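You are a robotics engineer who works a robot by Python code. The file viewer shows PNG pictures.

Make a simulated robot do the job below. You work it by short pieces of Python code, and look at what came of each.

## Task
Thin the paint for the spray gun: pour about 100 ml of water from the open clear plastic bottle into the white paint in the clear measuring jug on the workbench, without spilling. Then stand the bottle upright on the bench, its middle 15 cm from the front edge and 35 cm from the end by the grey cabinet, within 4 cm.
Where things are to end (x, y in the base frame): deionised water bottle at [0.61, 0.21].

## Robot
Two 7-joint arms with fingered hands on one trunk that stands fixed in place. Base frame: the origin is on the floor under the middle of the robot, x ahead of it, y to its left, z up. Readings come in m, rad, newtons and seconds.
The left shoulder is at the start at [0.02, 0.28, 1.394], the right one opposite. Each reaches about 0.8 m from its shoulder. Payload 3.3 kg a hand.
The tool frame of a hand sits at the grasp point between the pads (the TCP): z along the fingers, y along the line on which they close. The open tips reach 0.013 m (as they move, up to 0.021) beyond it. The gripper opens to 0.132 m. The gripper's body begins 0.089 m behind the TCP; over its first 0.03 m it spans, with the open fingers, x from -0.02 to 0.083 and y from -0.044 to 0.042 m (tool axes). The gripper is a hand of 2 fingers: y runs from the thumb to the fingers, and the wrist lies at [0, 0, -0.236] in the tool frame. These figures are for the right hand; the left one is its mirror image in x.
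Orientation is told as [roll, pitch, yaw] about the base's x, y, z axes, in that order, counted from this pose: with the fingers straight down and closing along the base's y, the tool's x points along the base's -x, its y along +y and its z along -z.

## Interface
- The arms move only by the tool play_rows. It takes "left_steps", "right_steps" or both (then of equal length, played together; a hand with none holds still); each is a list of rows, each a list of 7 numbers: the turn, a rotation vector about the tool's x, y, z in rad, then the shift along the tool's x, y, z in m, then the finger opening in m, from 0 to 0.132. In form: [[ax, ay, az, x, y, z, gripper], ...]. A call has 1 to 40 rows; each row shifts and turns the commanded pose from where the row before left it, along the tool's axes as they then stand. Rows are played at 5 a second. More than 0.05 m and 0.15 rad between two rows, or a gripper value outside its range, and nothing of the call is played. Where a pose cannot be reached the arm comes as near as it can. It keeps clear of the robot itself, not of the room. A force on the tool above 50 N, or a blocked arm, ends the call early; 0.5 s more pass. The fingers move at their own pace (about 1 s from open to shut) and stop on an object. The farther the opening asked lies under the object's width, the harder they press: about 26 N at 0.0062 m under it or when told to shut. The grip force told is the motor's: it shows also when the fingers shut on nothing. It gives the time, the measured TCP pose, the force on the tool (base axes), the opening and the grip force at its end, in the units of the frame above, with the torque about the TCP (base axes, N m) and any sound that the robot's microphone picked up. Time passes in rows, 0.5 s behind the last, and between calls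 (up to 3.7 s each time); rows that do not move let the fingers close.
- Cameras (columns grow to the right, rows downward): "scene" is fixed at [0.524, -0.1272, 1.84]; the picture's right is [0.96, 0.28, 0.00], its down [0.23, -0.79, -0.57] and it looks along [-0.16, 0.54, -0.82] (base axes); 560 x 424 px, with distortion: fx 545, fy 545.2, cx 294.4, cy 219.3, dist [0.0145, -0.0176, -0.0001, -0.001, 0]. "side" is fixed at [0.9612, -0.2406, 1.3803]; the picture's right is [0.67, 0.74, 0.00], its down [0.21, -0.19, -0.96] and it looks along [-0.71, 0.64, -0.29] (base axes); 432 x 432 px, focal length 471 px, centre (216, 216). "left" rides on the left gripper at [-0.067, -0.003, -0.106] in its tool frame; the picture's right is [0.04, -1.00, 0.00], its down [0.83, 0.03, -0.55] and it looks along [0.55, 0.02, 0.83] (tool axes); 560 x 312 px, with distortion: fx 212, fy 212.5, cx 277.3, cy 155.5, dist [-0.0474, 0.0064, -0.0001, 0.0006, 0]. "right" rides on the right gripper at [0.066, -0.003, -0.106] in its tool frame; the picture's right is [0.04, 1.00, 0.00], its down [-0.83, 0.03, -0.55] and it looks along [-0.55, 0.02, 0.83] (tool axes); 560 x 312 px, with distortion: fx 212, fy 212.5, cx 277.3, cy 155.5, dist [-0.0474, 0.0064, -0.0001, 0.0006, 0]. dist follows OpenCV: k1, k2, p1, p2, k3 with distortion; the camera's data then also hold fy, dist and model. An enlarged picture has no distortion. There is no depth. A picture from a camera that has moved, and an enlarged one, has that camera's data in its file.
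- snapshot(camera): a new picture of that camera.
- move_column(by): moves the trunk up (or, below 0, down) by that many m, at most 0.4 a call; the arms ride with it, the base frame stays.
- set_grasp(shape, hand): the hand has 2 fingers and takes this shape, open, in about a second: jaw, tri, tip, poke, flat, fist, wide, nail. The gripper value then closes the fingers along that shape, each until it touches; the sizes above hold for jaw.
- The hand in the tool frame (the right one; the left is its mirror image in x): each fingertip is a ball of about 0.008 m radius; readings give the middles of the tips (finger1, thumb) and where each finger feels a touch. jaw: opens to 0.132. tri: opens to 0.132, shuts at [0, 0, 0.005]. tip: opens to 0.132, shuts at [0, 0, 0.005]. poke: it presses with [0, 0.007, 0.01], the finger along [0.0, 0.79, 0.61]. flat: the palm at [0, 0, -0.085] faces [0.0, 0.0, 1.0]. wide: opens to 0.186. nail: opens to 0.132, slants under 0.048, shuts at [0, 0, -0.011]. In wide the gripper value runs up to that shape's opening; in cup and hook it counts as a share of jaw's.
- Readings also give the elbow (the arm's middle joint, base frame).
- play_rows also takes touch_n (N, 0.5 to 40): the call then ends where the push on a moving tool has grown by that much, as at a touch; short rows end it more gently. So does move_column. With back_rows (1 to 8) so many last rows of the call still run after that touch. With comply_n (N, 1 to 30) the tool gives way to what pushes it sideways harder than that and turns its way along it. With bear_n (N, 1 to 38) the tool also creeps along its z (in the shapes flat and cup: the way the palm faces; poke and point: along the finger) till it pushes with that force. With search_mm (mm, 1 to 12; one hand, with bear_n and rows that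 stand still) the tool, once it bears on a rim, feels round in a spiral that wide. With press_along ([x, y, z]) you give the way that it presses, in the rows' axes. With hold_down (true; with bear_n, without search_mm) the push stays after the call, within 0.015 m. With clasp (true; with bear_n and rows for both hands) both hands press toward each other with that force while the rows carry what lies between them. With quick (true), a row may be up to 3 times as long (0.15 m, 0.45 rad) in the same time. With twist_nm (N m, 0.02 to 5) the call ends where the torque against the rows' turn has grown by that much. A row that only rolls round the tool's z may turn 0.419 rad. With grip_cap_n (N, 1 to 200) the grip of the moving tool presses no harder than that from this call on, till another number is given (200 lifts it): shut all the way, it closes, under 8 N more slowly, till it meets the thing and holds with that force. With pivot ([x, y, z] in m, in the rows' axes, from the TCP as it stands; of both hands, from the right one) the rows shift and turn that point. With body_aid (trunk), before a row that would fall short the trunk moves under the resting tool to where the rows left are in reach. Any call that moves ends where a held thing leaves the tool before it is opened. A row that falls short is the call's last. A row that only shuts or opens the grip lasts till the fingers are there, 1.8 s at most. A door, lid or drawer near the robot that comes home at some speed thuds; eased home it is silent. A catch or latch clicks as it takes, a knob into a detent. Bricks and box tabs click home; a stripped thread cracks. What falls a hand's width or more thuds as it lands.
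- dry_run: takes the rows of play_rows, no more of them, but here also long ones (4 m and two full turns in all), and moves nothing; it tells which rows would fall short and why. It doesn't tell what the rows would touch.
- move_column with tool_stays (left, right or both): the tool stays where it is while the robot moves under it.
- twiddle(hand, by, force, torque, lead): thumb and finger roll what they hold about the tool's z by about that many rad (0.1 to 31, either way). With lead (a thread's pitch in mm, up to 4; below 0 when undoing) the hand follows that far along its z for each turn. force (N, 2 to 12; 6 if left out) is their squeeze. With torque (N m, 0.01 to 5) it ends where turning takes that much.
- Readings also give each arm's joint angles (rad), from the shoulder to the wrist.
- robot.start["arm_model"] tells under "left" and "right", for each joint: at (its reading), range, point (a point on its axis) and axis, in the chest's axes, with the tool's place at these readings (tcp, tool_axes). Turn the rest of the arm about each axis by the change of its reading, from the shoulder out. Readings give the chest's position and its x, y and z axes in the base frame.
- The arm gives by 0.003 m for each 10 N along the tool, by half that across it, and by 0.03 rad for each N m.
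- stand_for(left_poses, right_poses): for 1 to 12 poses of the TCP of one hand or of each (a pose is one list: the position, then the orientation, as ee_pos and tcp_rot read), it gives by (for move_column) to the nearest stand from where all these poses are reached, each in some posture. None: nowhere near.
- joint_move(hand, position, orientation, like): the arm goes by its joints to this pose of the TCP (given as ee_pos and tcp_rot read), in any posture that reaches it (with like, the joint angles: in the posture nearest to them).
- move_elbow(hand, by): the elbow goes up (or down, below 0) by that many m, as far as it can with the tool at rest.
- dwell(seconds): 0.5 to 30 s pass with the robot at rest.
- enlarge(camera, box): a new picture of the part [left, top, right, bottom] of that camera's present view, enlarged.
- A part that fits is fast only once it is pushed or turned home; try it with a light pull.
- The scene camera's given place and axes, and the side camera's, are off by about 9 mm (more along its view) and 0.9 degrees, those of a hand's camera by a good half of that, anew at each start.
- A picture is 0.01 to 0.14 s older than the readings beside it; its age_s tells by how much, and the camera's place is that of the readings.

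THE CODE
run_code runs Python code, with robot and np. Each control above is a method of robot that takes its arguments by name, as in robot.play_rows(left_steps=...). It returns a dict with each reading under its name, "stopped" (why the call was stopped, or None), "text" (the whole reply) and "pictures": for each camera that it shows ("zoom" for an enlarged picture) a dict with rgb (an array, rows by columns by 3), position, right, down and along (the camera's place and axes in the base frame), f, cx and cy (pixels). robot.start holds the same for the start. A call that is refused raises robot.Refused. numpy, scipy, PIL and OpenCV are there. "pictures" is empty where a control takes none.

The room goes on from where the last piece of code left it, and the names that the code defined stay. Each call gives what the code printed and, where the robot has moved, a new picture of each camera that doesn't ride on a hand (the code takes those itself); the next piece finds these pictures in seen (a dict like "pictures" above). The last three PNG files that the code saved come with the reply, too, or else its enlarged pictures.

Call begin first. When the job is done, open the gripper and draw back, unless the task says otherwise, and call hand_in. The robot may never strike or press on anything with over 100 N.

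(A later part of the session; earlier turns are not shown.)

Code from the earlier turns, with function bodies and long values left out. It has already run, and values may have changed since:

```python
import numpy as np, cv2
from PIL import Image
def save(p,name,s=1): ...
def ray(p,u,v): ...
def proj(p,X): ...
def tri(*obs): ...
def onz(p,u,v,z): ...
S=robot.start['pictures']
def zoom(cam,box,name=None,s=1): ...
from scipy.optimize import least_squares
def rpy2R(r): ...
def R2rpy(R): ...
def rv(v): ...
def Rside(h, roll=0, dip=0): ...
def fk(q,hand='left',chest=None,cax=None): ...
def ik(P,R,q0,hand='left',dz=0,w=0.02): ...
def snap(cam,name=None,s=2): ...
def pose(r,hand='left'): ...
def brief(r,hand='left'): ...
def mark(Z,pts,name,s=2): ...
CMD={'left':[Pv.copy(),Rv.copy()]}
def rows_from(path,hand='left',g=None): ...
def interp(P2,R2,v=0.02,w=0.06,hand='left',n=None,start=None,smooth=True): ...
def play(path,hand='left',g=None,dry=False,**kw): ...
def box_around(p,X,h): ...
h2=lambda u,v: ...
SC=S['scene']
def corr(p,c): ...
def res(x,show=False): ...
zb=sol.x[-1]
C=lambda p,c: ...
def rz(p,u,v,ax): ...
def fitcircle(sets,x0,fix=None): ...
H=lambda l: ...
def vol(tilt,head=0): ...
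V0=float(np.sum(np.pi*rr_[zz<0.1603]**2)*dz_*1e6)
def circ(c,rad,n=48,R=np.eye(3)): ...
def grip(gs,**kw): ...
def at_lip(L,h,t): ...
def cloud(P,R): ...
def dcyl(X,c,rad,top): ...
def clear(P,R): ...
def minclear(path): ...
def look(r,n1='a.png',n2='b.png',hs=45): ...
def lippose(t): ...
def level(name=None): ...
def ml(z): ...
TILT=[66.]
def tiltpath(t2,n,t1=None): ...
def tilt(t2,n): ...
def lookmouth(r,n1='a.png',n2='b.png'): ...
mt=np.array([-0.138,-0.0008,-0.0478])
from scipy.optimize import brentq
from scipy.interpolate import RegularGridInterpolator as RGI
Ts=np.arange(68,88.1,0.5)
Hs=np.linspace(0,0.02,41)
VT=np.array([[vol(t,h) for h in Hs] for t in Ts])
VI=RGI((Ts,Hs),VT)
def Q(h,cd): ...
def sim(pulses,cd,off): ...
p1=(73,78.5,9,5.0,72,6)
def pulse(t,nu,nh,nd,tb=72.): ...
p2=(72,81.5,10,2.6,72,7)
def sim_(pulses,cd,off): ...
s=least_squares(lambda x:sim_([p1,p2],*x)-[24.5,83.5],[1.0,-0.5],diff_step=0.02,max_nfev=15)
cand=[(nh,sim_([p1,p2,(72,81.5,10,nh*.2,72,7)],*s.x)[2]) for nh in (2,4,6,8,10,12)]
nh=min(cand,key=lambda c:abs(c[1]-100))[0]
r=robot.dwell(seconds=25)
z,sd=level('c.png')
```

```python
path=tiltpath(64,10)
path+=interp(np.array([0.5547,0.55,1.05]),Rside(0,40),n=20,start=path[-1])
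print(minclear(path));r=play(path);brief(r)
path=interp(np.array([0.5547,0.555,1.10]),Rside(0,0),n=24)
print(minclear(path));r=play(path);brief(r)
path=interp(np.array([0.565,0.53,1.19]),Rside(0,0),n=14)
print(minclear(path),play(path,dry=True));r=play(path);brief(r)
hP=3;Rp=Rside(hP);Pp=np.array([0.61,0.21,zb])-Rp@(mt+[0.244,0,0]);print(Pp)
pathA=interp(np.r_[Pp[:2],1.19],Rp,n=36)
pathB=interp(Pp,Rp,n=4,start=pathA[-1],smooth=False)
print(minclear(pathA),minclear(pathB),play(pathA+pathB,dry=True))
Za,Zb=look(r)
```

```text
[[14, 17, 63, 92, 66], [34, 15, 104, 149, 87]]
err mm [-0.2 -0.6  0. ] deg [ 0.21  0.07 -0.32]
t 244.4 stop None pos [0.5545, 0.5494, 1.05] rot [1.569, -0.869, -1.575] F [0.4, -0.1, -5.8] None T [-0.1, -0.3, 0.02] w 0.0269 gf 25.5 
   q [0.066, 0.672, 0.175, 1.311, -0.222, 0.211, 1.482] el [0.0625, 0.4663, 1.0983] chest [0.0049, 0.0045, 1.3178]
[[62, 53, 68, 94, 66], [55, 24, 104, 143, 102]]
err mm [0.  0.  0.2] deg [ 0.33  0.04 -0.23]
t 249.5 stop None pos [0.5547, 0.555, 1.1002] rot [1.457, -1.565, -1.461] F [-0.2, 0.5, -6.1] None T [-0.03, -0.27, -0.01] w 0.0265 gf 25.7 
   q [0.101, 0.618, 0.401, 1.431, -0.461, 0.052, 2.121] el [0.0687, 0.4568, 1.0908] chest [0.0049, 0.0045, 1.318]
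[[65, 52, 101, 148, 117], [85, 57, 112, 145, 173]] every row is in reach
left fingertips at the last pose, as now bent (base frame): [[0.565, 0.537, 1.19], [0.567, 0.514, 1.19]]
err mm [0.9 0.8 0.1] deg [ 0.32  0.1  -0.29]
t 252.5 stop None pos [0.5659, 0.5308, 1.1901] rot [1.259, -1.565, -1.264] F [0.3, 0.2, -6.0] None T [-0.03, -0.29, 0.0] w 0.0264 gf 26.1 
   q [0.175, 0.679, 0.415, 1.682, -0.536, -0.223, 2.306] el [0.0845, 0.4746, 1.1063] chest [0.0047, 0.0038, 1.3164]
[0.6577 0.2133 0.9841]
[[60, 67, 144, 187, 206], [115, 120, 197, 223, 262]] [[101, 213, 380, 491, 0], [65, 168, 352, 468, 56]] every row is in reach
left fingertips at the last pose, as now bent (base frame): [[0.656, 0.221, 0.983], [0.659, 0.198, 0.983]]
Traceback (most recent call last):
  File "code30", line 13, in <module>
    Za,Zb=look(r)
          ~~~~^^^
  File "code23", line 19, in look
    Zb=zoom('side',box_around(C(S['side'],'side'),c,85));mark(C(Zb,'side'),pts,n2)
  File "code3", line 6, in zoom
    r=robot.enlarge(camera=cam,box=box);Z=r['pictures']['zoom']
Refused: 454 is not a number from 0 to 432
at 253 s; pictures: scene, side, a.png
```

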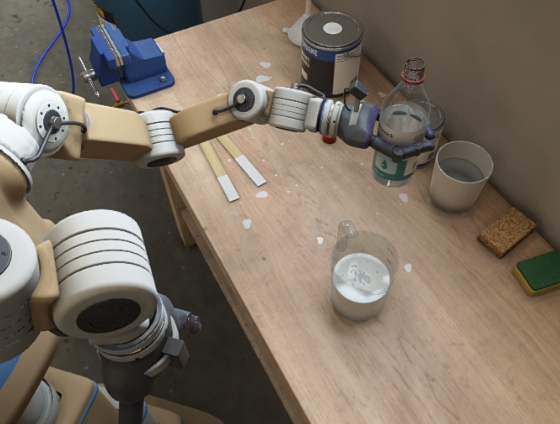

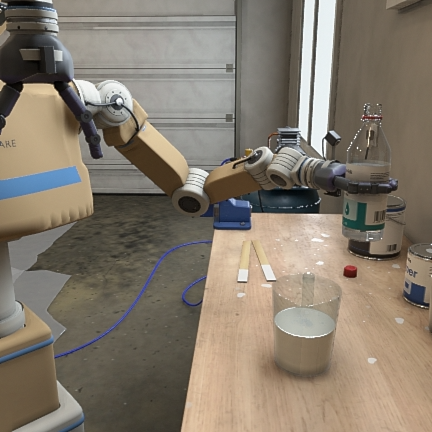

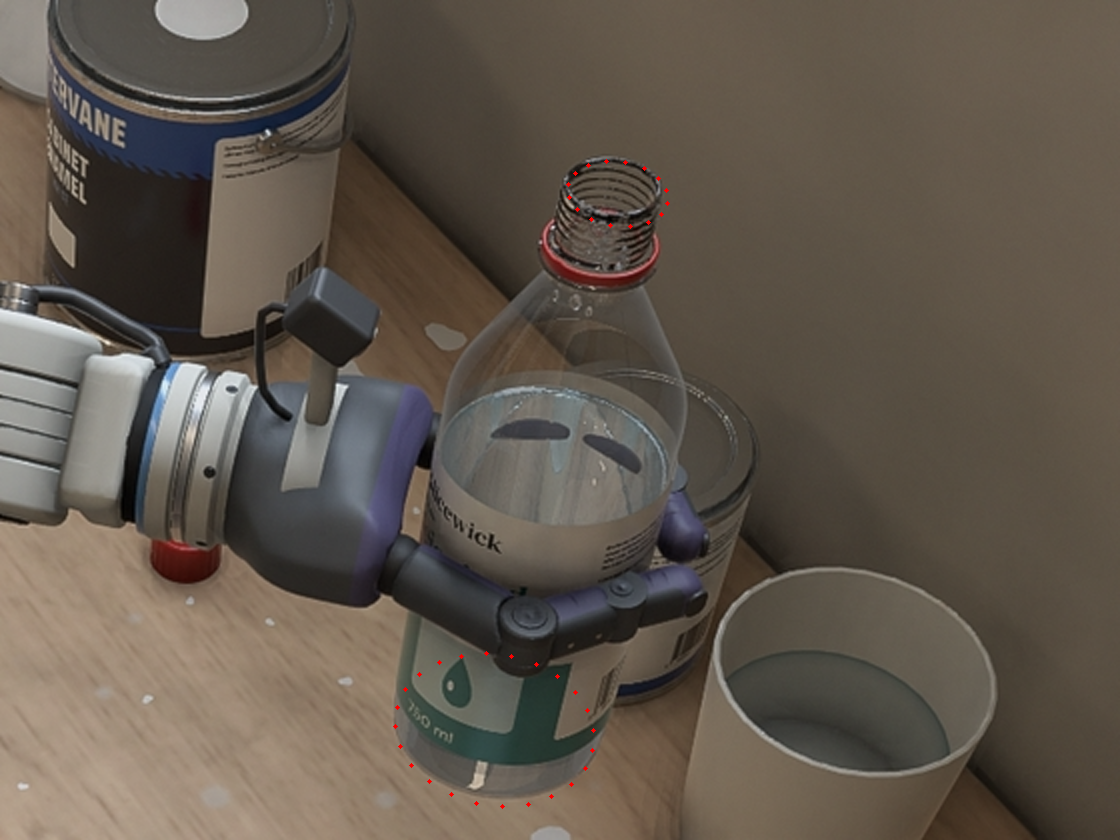

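```python
def box_around(p,X,h):
    u,v=proj(p,X)[0];Hh,Ww=p['rgb'].shape[:2]
    u=np.clip(u,h,Ww-h);v=np.clip(v,h,Hh-h);return [int(u-h),int(v-h),int(u+h),int(v+h)]
r=play(pathA);brief(r)
path=interp(Pp+[0,0,0.025],Rp,n=22)
print(minclear(path),play(path,dry=True))
r=play(path);brief(r)
r=robot.dwell(seconds=3);brief(r)
P,R=pose(r);M=P+R@mt;Bf=np.stack([R[:,1],R[:,2],R[:,0]],1)
pts=np.r_[circ(M,.0145,16,Bf),circ(M+R[:,0]*.242,.036,24,Bf)]
Za=zoom('scene',box_around(C(SC,'scene'),M+R[:,0]*.11,75));mark(C(Za,'scene'),pts,'a.png')
Zb=zoom('side',box_around(C(S['side'],'side'),M+R[:,0]*.12,110));mark(C(Zb,'side'),pts,'b.png')
```

```text
err mm [ 0.6 -0.7 -1. ] deg [-0.04 -0.15 -0.14]
t 259.9 stop None pos [0.6583, 0.2126, 1.189] rot [-2.833, -1.568, 2.883] F [0.3, 0.2, -6.2] None T [0.0, -0.26, -0.01] w 0.0261 gf 25.9 
   q [0.504, -0.047, -0.323, 1.628, 0.415, -0.543, 1.464] el [0.1819, 0.2589, 1.0778] chest [0.0061, 0.0014, 1.3188]
[[101, 213, 380, 491, 25], [65, 168, 352, 468, 81]] every row is in reach
left fingertips at the last pose, as now bent (base frame): [[0.656, 0.221, 1.008], [0.659, 0.198, 1.008]]
err mm [-0.8 -0.4 -1. ] deg [ 0.26  0.08 -0.14]
t 264.6 stop None pos [0.6569, 0.2129, 1.0081] rot [1.336, -1.566, -1.286] F [-0.1, -0.3, -5.6] None T [0.03, -0.27, -0.01] w 0.0261 gf 26.1 
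   q [0.41, -0.068, -0.302, 1.072, 0.351, 0.072, 1.653] el [0.1597, 0.2526, 1.0622] chest [0.006, 0.0013, 1.3188]
t 267.6 stop None pos [0.6568, 0.2131, 1.008] rot [1.16, -1.566, -1.113] F [0.6, -0.1, -5.6] [-0.17, 0.07, -5.67] T [-0.01, -0.25, -0.01] w 0.0261 gf 25.6 
   q [0.408, -0.066, -0.302, 1.073, 0.351, 0.07, 1.651] el [0.1597, 0.2526, 1.0622] chest [0.0059, 0.0014, 1.3188]
at 268 s; pictures: scene, side, a.png, b.png
```

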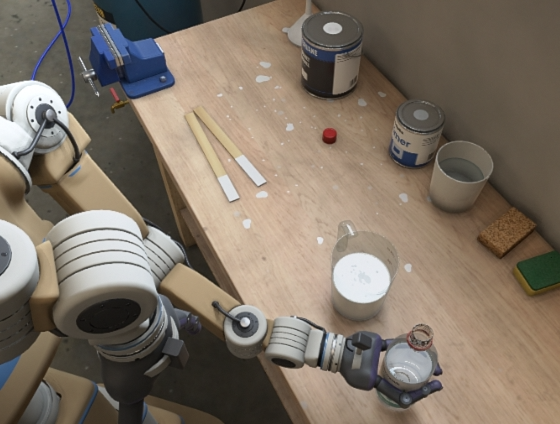

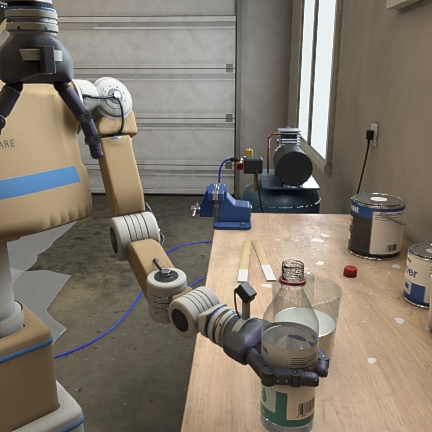

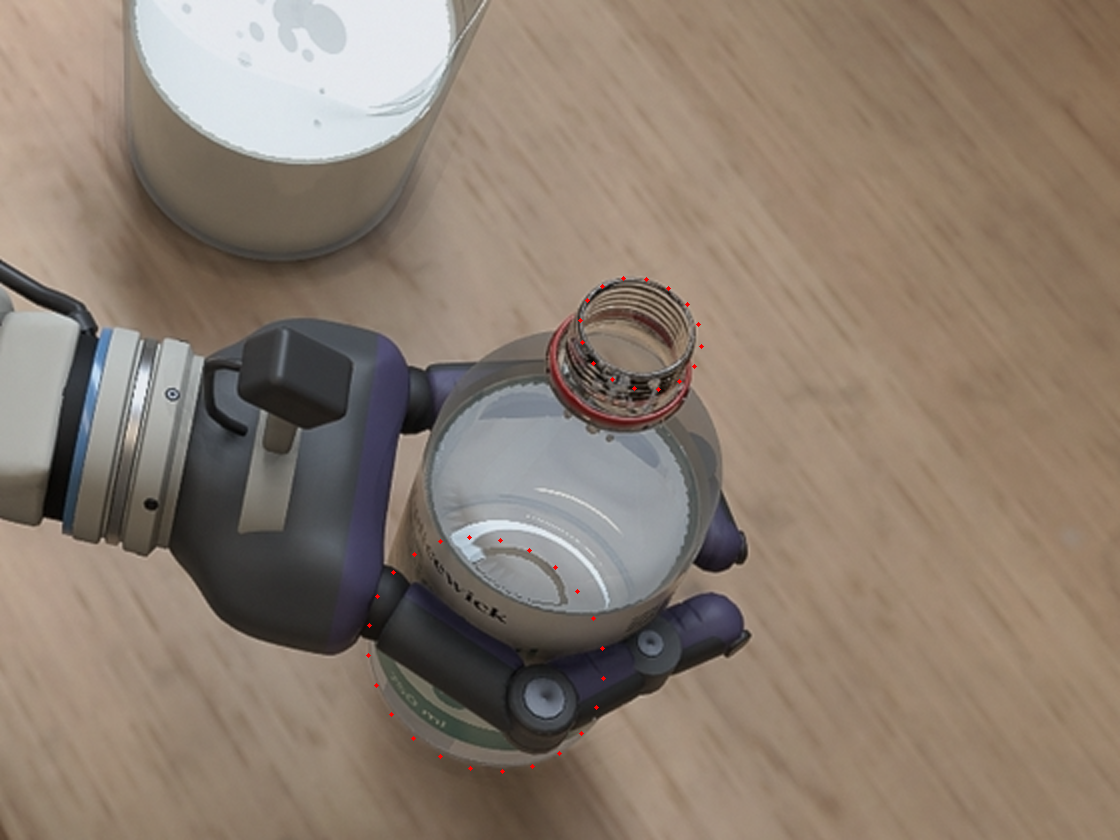

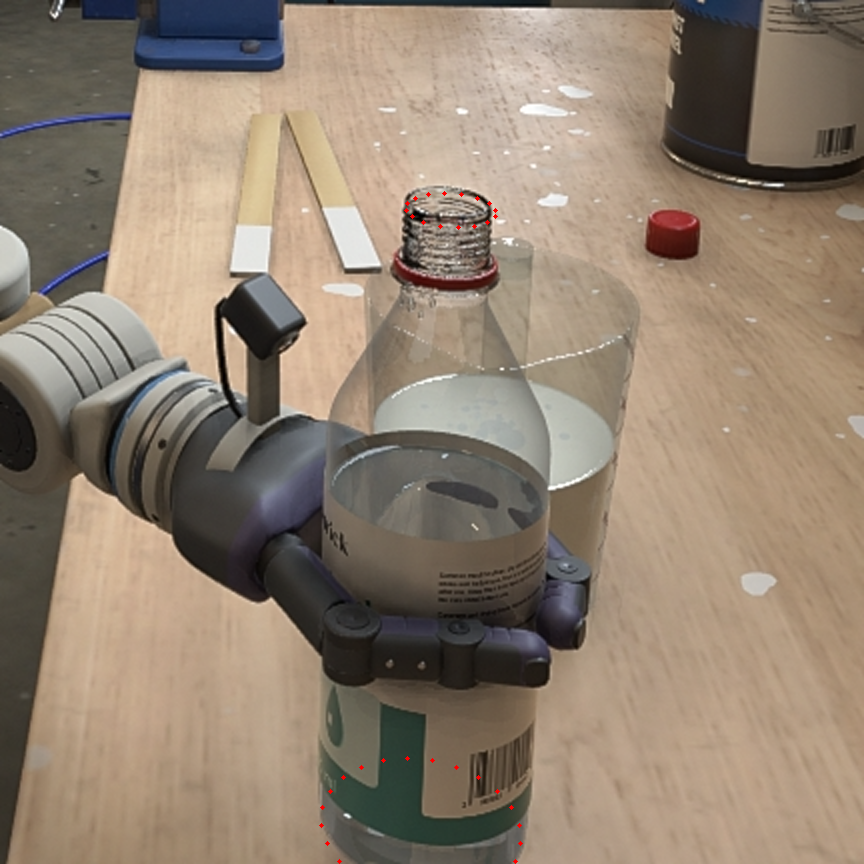

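```python
r=play(interp(Pp+[0,0,0.006],Rp,n=10),touch_n=4);brief(r)
for i in range(14):
    P,R=CMD['left']
    r=play([(P-[0,0,0.001],R)]*5)
    print(r['left_ee_pos'],r['left_mean force'],r['left_ft_torque'])
    if r['left_mean force'][2]>-1.2: break
brief(r)
```

```text
err mm [-0.3 -0.7 -1.2] deg [ 0.24  0.13 -0.31]
t 269.9 stop None pos [0.6574, 0.2126, 0.9889] rot [1.122, -1.566, -1.075] F [-0.3, -0.1, -5.8] None T [0.06, -0.25, 0.02] w 0.0261 gf 26.1 
   q [0.429, -0.082, -0.288, 0.962, 0.347, 0.155, 1.669] el [0.1655, 0.249, 1.0645] chest [0.006, 0.0014, 1.3188]
err mm [-1.  -0.7 -1.3] deg [ 0.3   0.15 -0.36]
[0.6567, 0.2126, 0.9878] [0.12, -0.16, -5.86] [0.03, -0.26, 0.0]
err mm [ 0.5 -1.3 -1.3] deg [ 0.24  0.13 -0.19]
[0.6582, 0.212, 0.9868] [-0.14, 0.1, -5.8] [-0.03, -0.28, 0.02]
err mm [-0.9 -1.   1. ] deg [ 0.35  0.17 -0.19]
[0.6568, 0.2123, 0.9881] [-0.02, 0.08, -5.45] [0.02, -0.29, -0.02]
err mm [-0.7 -0.6 -1.3] deg [ 0.25  0.12 -0.31]
[0.657, 0.2127, 0.9848] [0.21, -0.08, -5.95] [-0.02, -0.26, 0.01]
err mm [ 0.1 -1.  -1.1] deg [ 0.3   0.15 -0.19]
[0.6578, 0.2123, 0.984] [0.23, -0.03, -5.76] [0.0, -0.25, 0.0]
err mm [-1.6 -1.7 -2.5] deg [ 0.24  0.13 -0.36]
[0.6561, 0.2116, 0.9816] [-0.35, 0.15, -5.99] [0.03, -0.28, -0.01]
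err mm [-1.2 -1.3 -1.9] deg [ 0.17  0.28 -0.31]
[0.6565, 0.212, 0.9812] [0.55, -0.46, -3.45] [-0.03, -0.14, -0.01]
err mm [ 0.5 -0.9  0.7] deg [ 0.22  0.46 -0.42]
[0.6582, 0.2124, 0.9828] [1.57, 0.86, 0.97] [0.03, 0.07, -0.01]
t 278.7 stop None pos [0.6582, 0.2124, 0.9828] rot [0.49, -1.562, -0.445] F [1.7, 1.3, 0.9] [1.57, 0.86, 0.97] T [0.03, 0.07, -0.01] w 0.026 gf 25.6 
   q [0.442, -0.087, -0.281, 0.922, 0.344, 0.175, 1.672] el [0.1692, 0.2443, 1.0684] chest [0.0055, 0.0013, 1.3196]
at 279 s; pictures: scene, side
```

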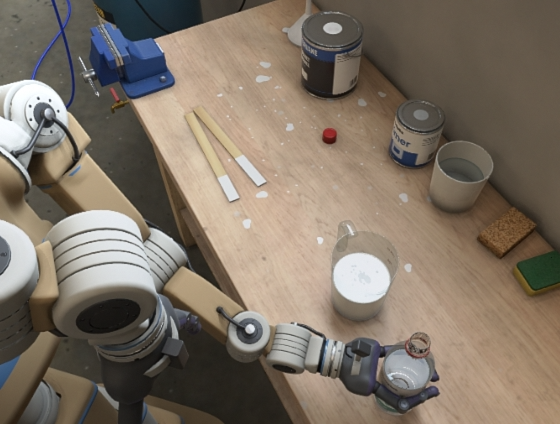

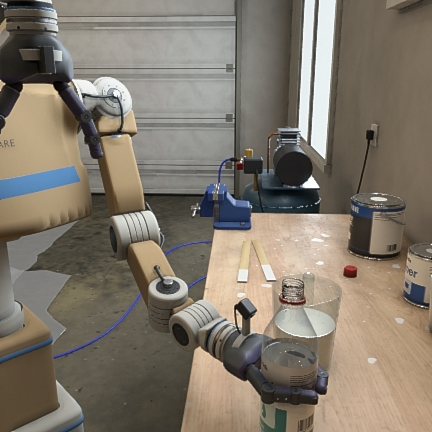

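```python
r=grip([0.02,0.024,0.028,0.032,0.036,0.040,0.045,0.05,0.055,0.06,0.06,0.06])
r=grip([0.07,0.08,0.09,0.10,0.11,0.116,0.116,0.116]);brief(r)
Za=zoom('scene',[320,274,470,424],'a.png',2)
L9=snap('left','b.png')
```

```text
g 0.06 w 0.0594 gf 0.0 touch None F [-0.25, 0.05, -1.44] T [0.01, -0.01, -0.01] [[-0.0002, 0.0386, 0.0056], [-0.0002, -0.038, 0.0051]] None
g 0.116 w 0.1147 gf 0.0 touch None F [0.05, 0.03, -0.04] T [-0.01, -0.01, 0.02] [[-0.0003, 0.0663, 0.0054], [-0.0002, -0.0679, 0.0055]] None
t 287.3 stop None pos [0.6578, 0.2125, 0.9821] rot [-0.001, -1.549, 0.047] F [1.1, -0.4, 0.5] [0.05, 0.03, -0.04] T [-0.01, -0.01, 0.02] w 0.1147 gf 0.0 
   q [0.431, -0.084, -0.281, 0.949, 0.339, 0.148, 1.672] el [0.1637, 0.2455, 1.067] chest [0.0054, 0.0012, 1.3196]
at 287 s; pictures: scene, side, a.png, b.png
```

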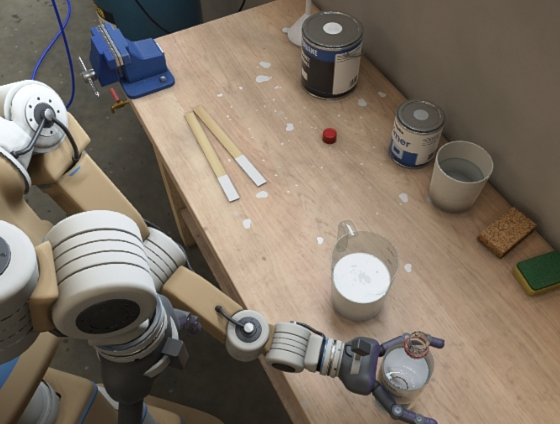

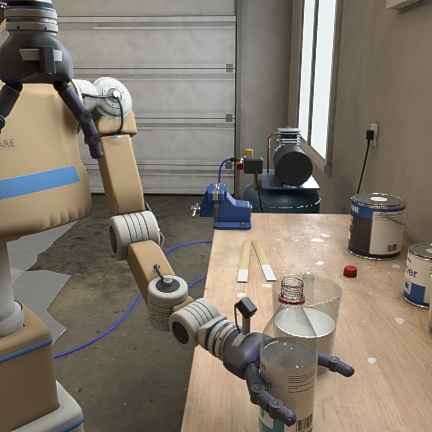

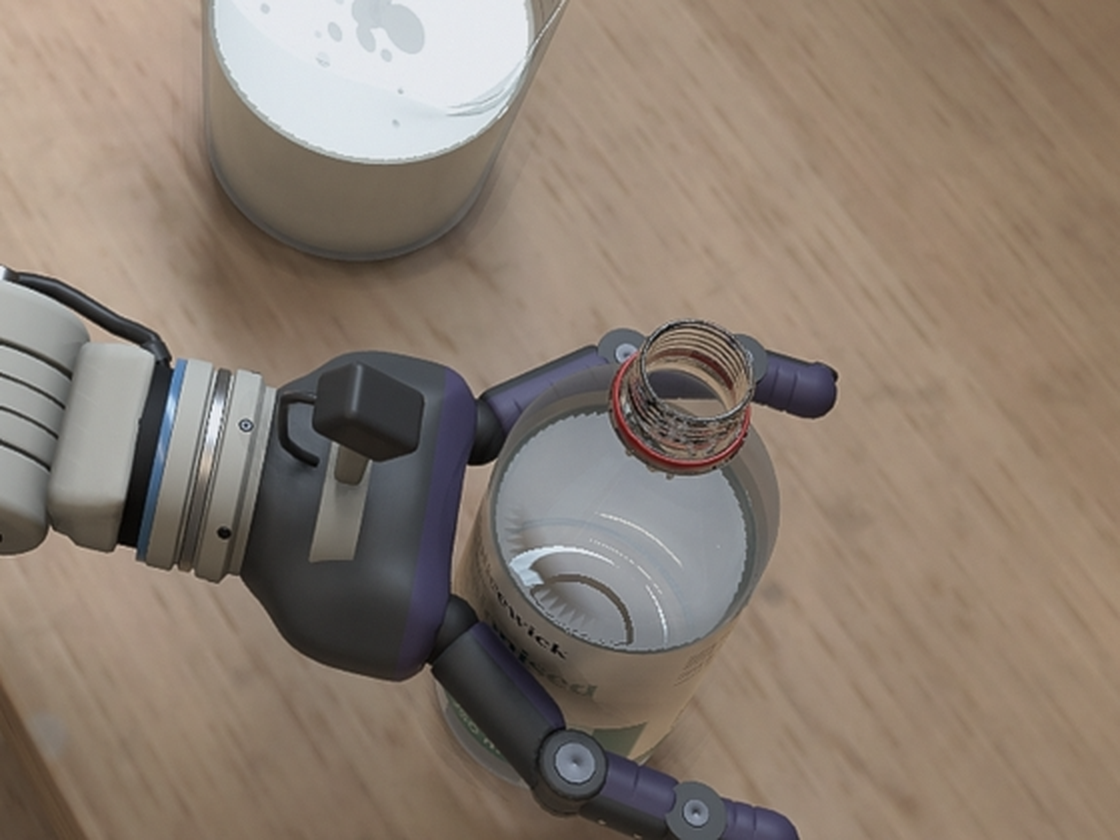

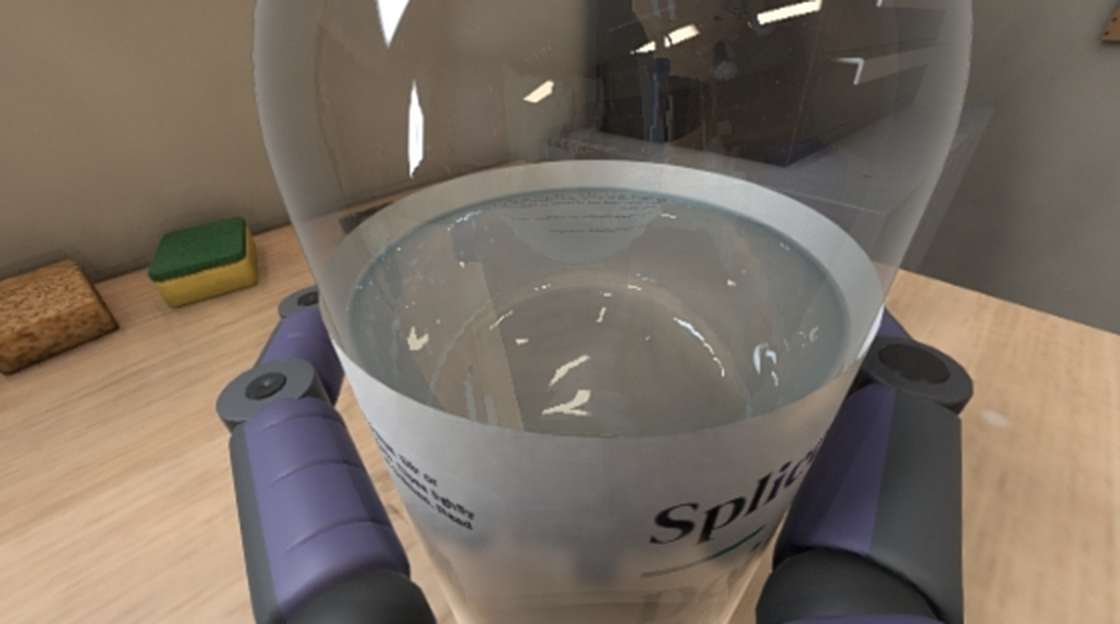

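```python
P,R=CMD['left'];d=R[:,2]
path=interp(P-0.13*d+[0,0,0.01],R,n=24)
path2=interp(P-0.19*d+[0,0,0.15],Rside(-5,0,5),n=16,start=path[-1])
print(play(path+path2,dry=True))
r=play(path,touch_n=3);brief(r)
```

```text
every row is in reach
left fingertips at the last pose, as now bent (base frame): [[0.479, 0.269, 1.131], [0.467, 0.136, 1.13]]
err mm [-0.5  0.6 -1.4] deg [ 0.18  0.28 -0.42]
t 294.4 stop None pos [0.5274, 0.2071, 0.9907] rot [0.626, -1.565, -0.581] F [0.2, -0.1, 0.2] None T [0.01, 0.01, 0.04] w 0.1147 gf 0.1 
   q [-0.035, -0.009, -0.387, 1.587, 0.433, 0.023, 1.553] el [0.0352, 0.2667, 1.0304] chest [0.0053, 0.0008, 1.3182]
at 294 s; pictures: scene, side
```

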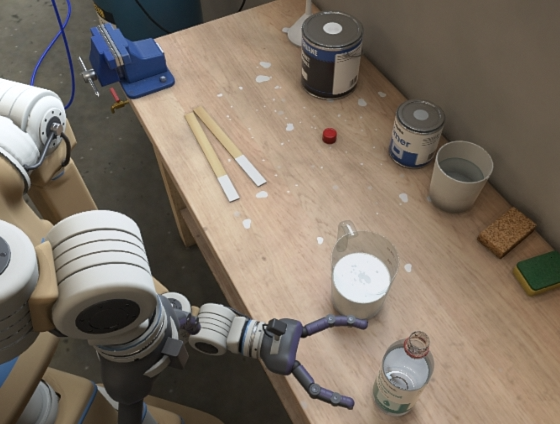

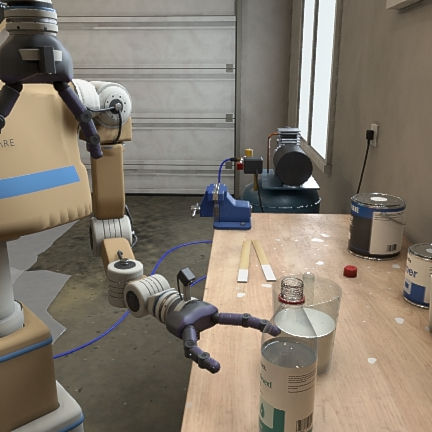

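```python
path=interp([0.43,0.20,1.12],Rside(-10,0,5),n=18)
t=play(path,dry=True);print(t)
if 'every row' not in t: path=path2
r=play(path);brief(r)
r=robot.dwell(seconds=2)
Za=zoom('scene',[300,200,470,424],'a.png',2)
Zb=zoom('side',[232,252,412,432],'b.png',2)
Zs=snap('scene')
a=cv2.GaussianBlur(Zs['rgb'].astype(float),(0,0),1);b=cv2.GaussianBlur(SC['rgb'].astype(float),(0,0),1)
k=np.median(b[20:400,440:550]/a[20:400,440:550].clip(1),axis=(0,1))
Image.fromarray(np.clip(np.abs(a*k-b)*5,0,255).astype('uint8')).resize((1120,848)).save('c.png')
```

```text
every row is in reach
left fingertips at the last pose, as now bent (base frame): [[0.446, 0.264, 1.118], [0.423, 0.134, 1.118]]
err mm [ 0.5  0.2 -1.4] deg [ 0.22 -0.13 -0.27]
t 298.4 stop None pos [0.4305, 0.2002, 1.1186] rot [0.049, -1.485, -0.228] F [0.1, 0.9, 0.0] None T [0.03, 0.01, 0.0] w 0.1147 gf 0.0 
   q [-0.274, 0.225, -0.386, 2.416, 0.297, -0.592, 1.515] el [-0.0342, 0.3369, 1.0379] chest [0.0041, 0.0019, 1.318]
at 300 s; pictures: scene, side, a.png, b.png, c.png
```

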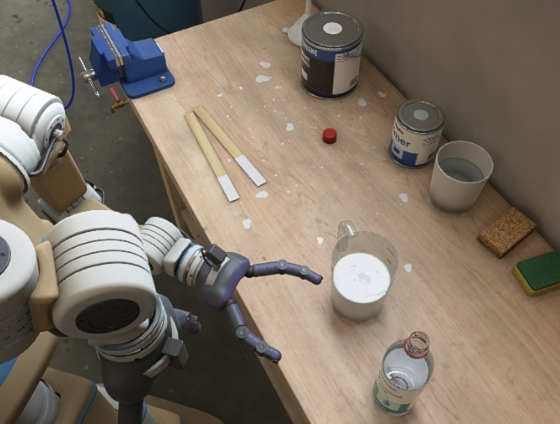

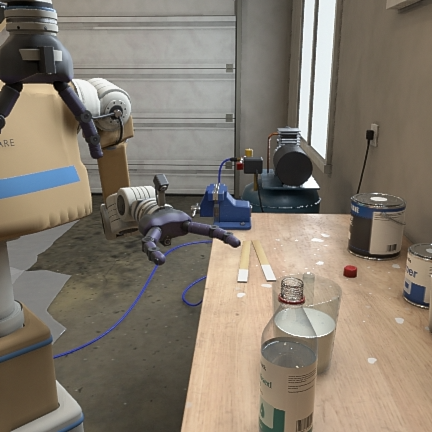

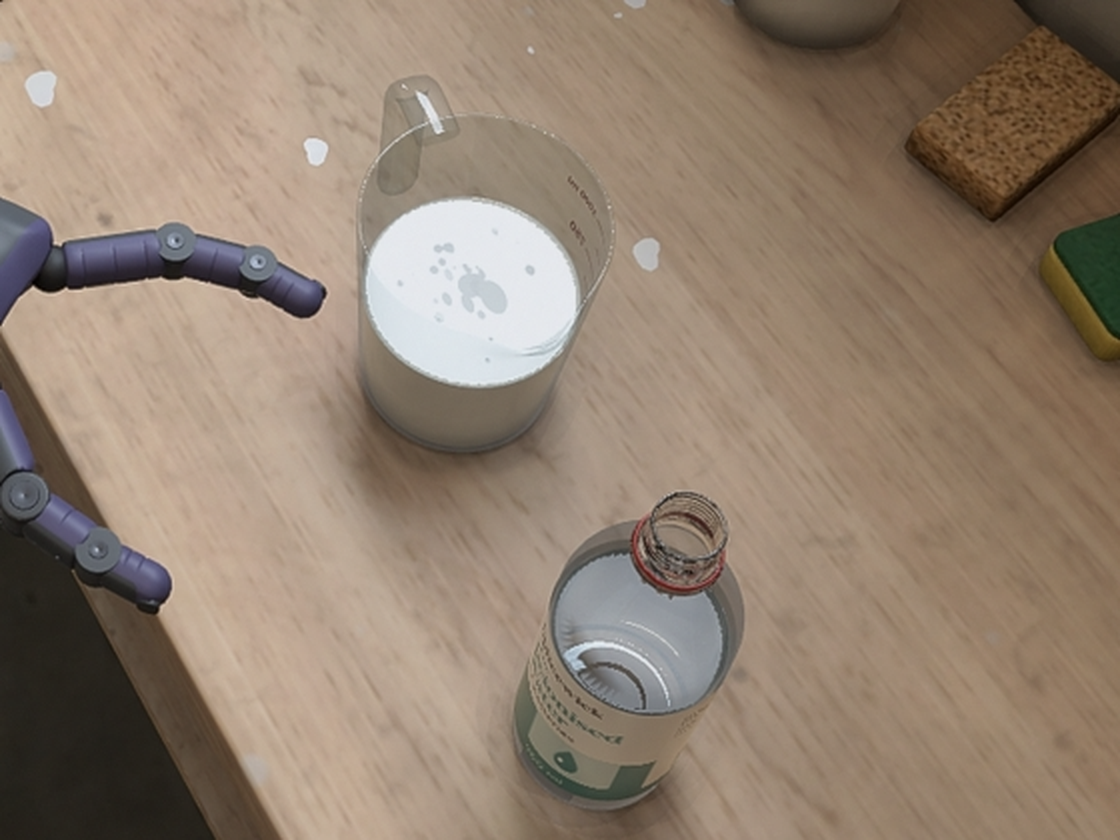

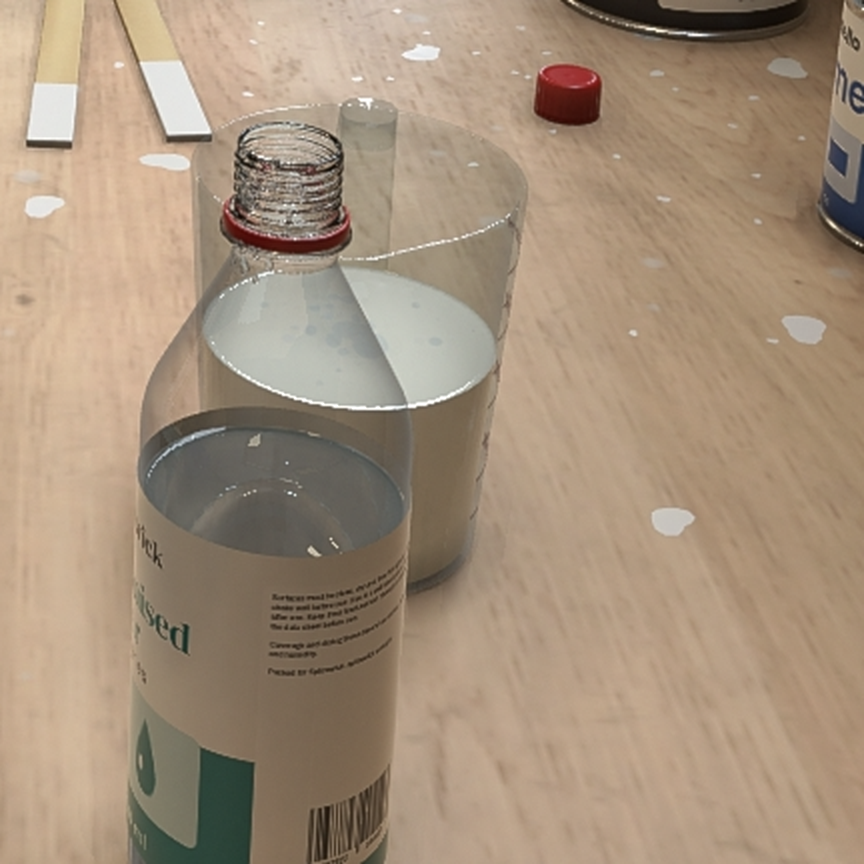

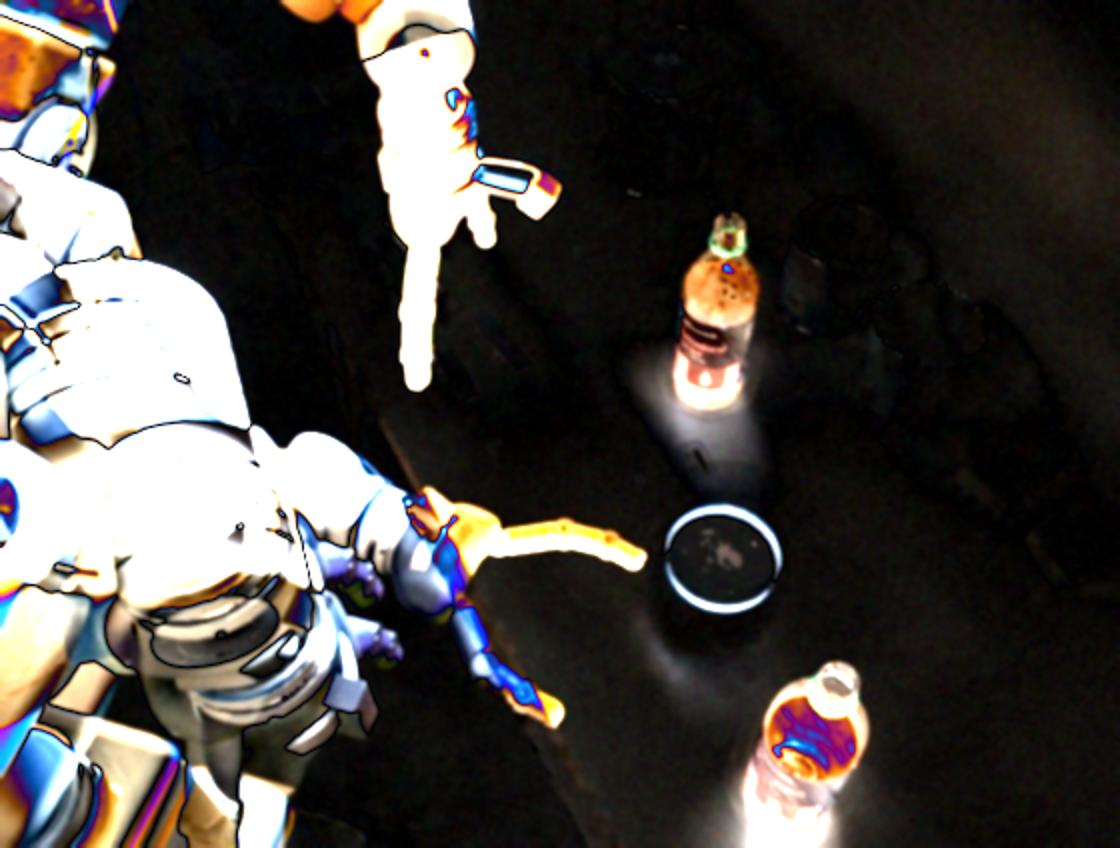

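```python
M,e=tri((C(Za,'scene'),*h2(689,526)),(C(Zb,'side'),*h2(289,145)));print(M,e,'off target mm',np.linalg.norm(M[:2]-[.61,.21])*1000,'height',M[2]-zb)
r=grip([0.132]*3);brief(r)
```

```text
[0.6085 0.2095 1.1223] [0.0001, 0.0001] off target mm 1.5953827135945855 height 0.24418374212632687
g 0.132 w 0.1319 gf 0.0 touch None F [-0.04, 0.13, -0.19] T [-0.02, -0.02, -0.02] [[-0.0001, 0.0735, 0.0055], [0.0005, -0.0748, 0.0049]] None
t 301.6 stop None pos [0.4306, 0.2002, 1.1186] rot [0.053, -1.487, -0.234] F [-1.0, -0.1, -0.8] [-0.04, 0.13, -0.19] T [-0.02, -0.02, -0.02] w 0.1319 gf 0.0 
   q [-0.274, 0.225, -0.386, 2.416, 0.297, -0.592, 1.515] el [-0.0317, 0.3317, 1.0364] chest [0.0041, 0.0019, 1.318]
at 302 s; pictures: scene, side
```

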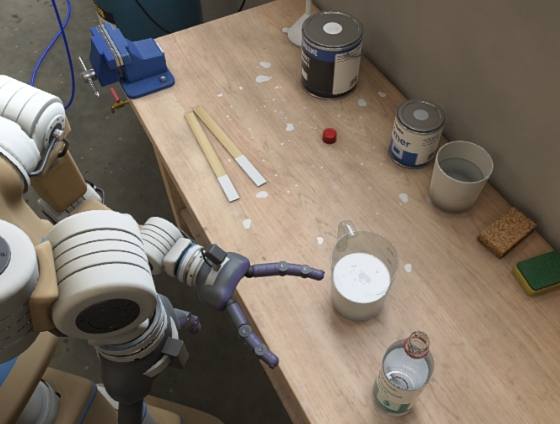

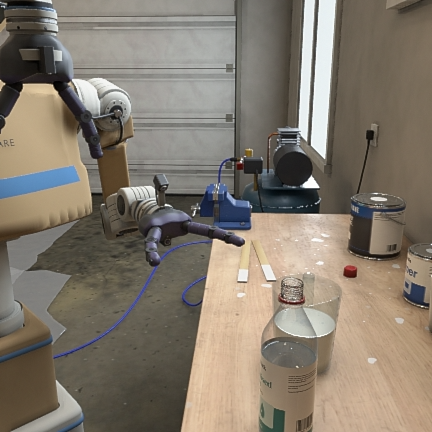

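Request:
hand_in()

```text
Handed in.
```

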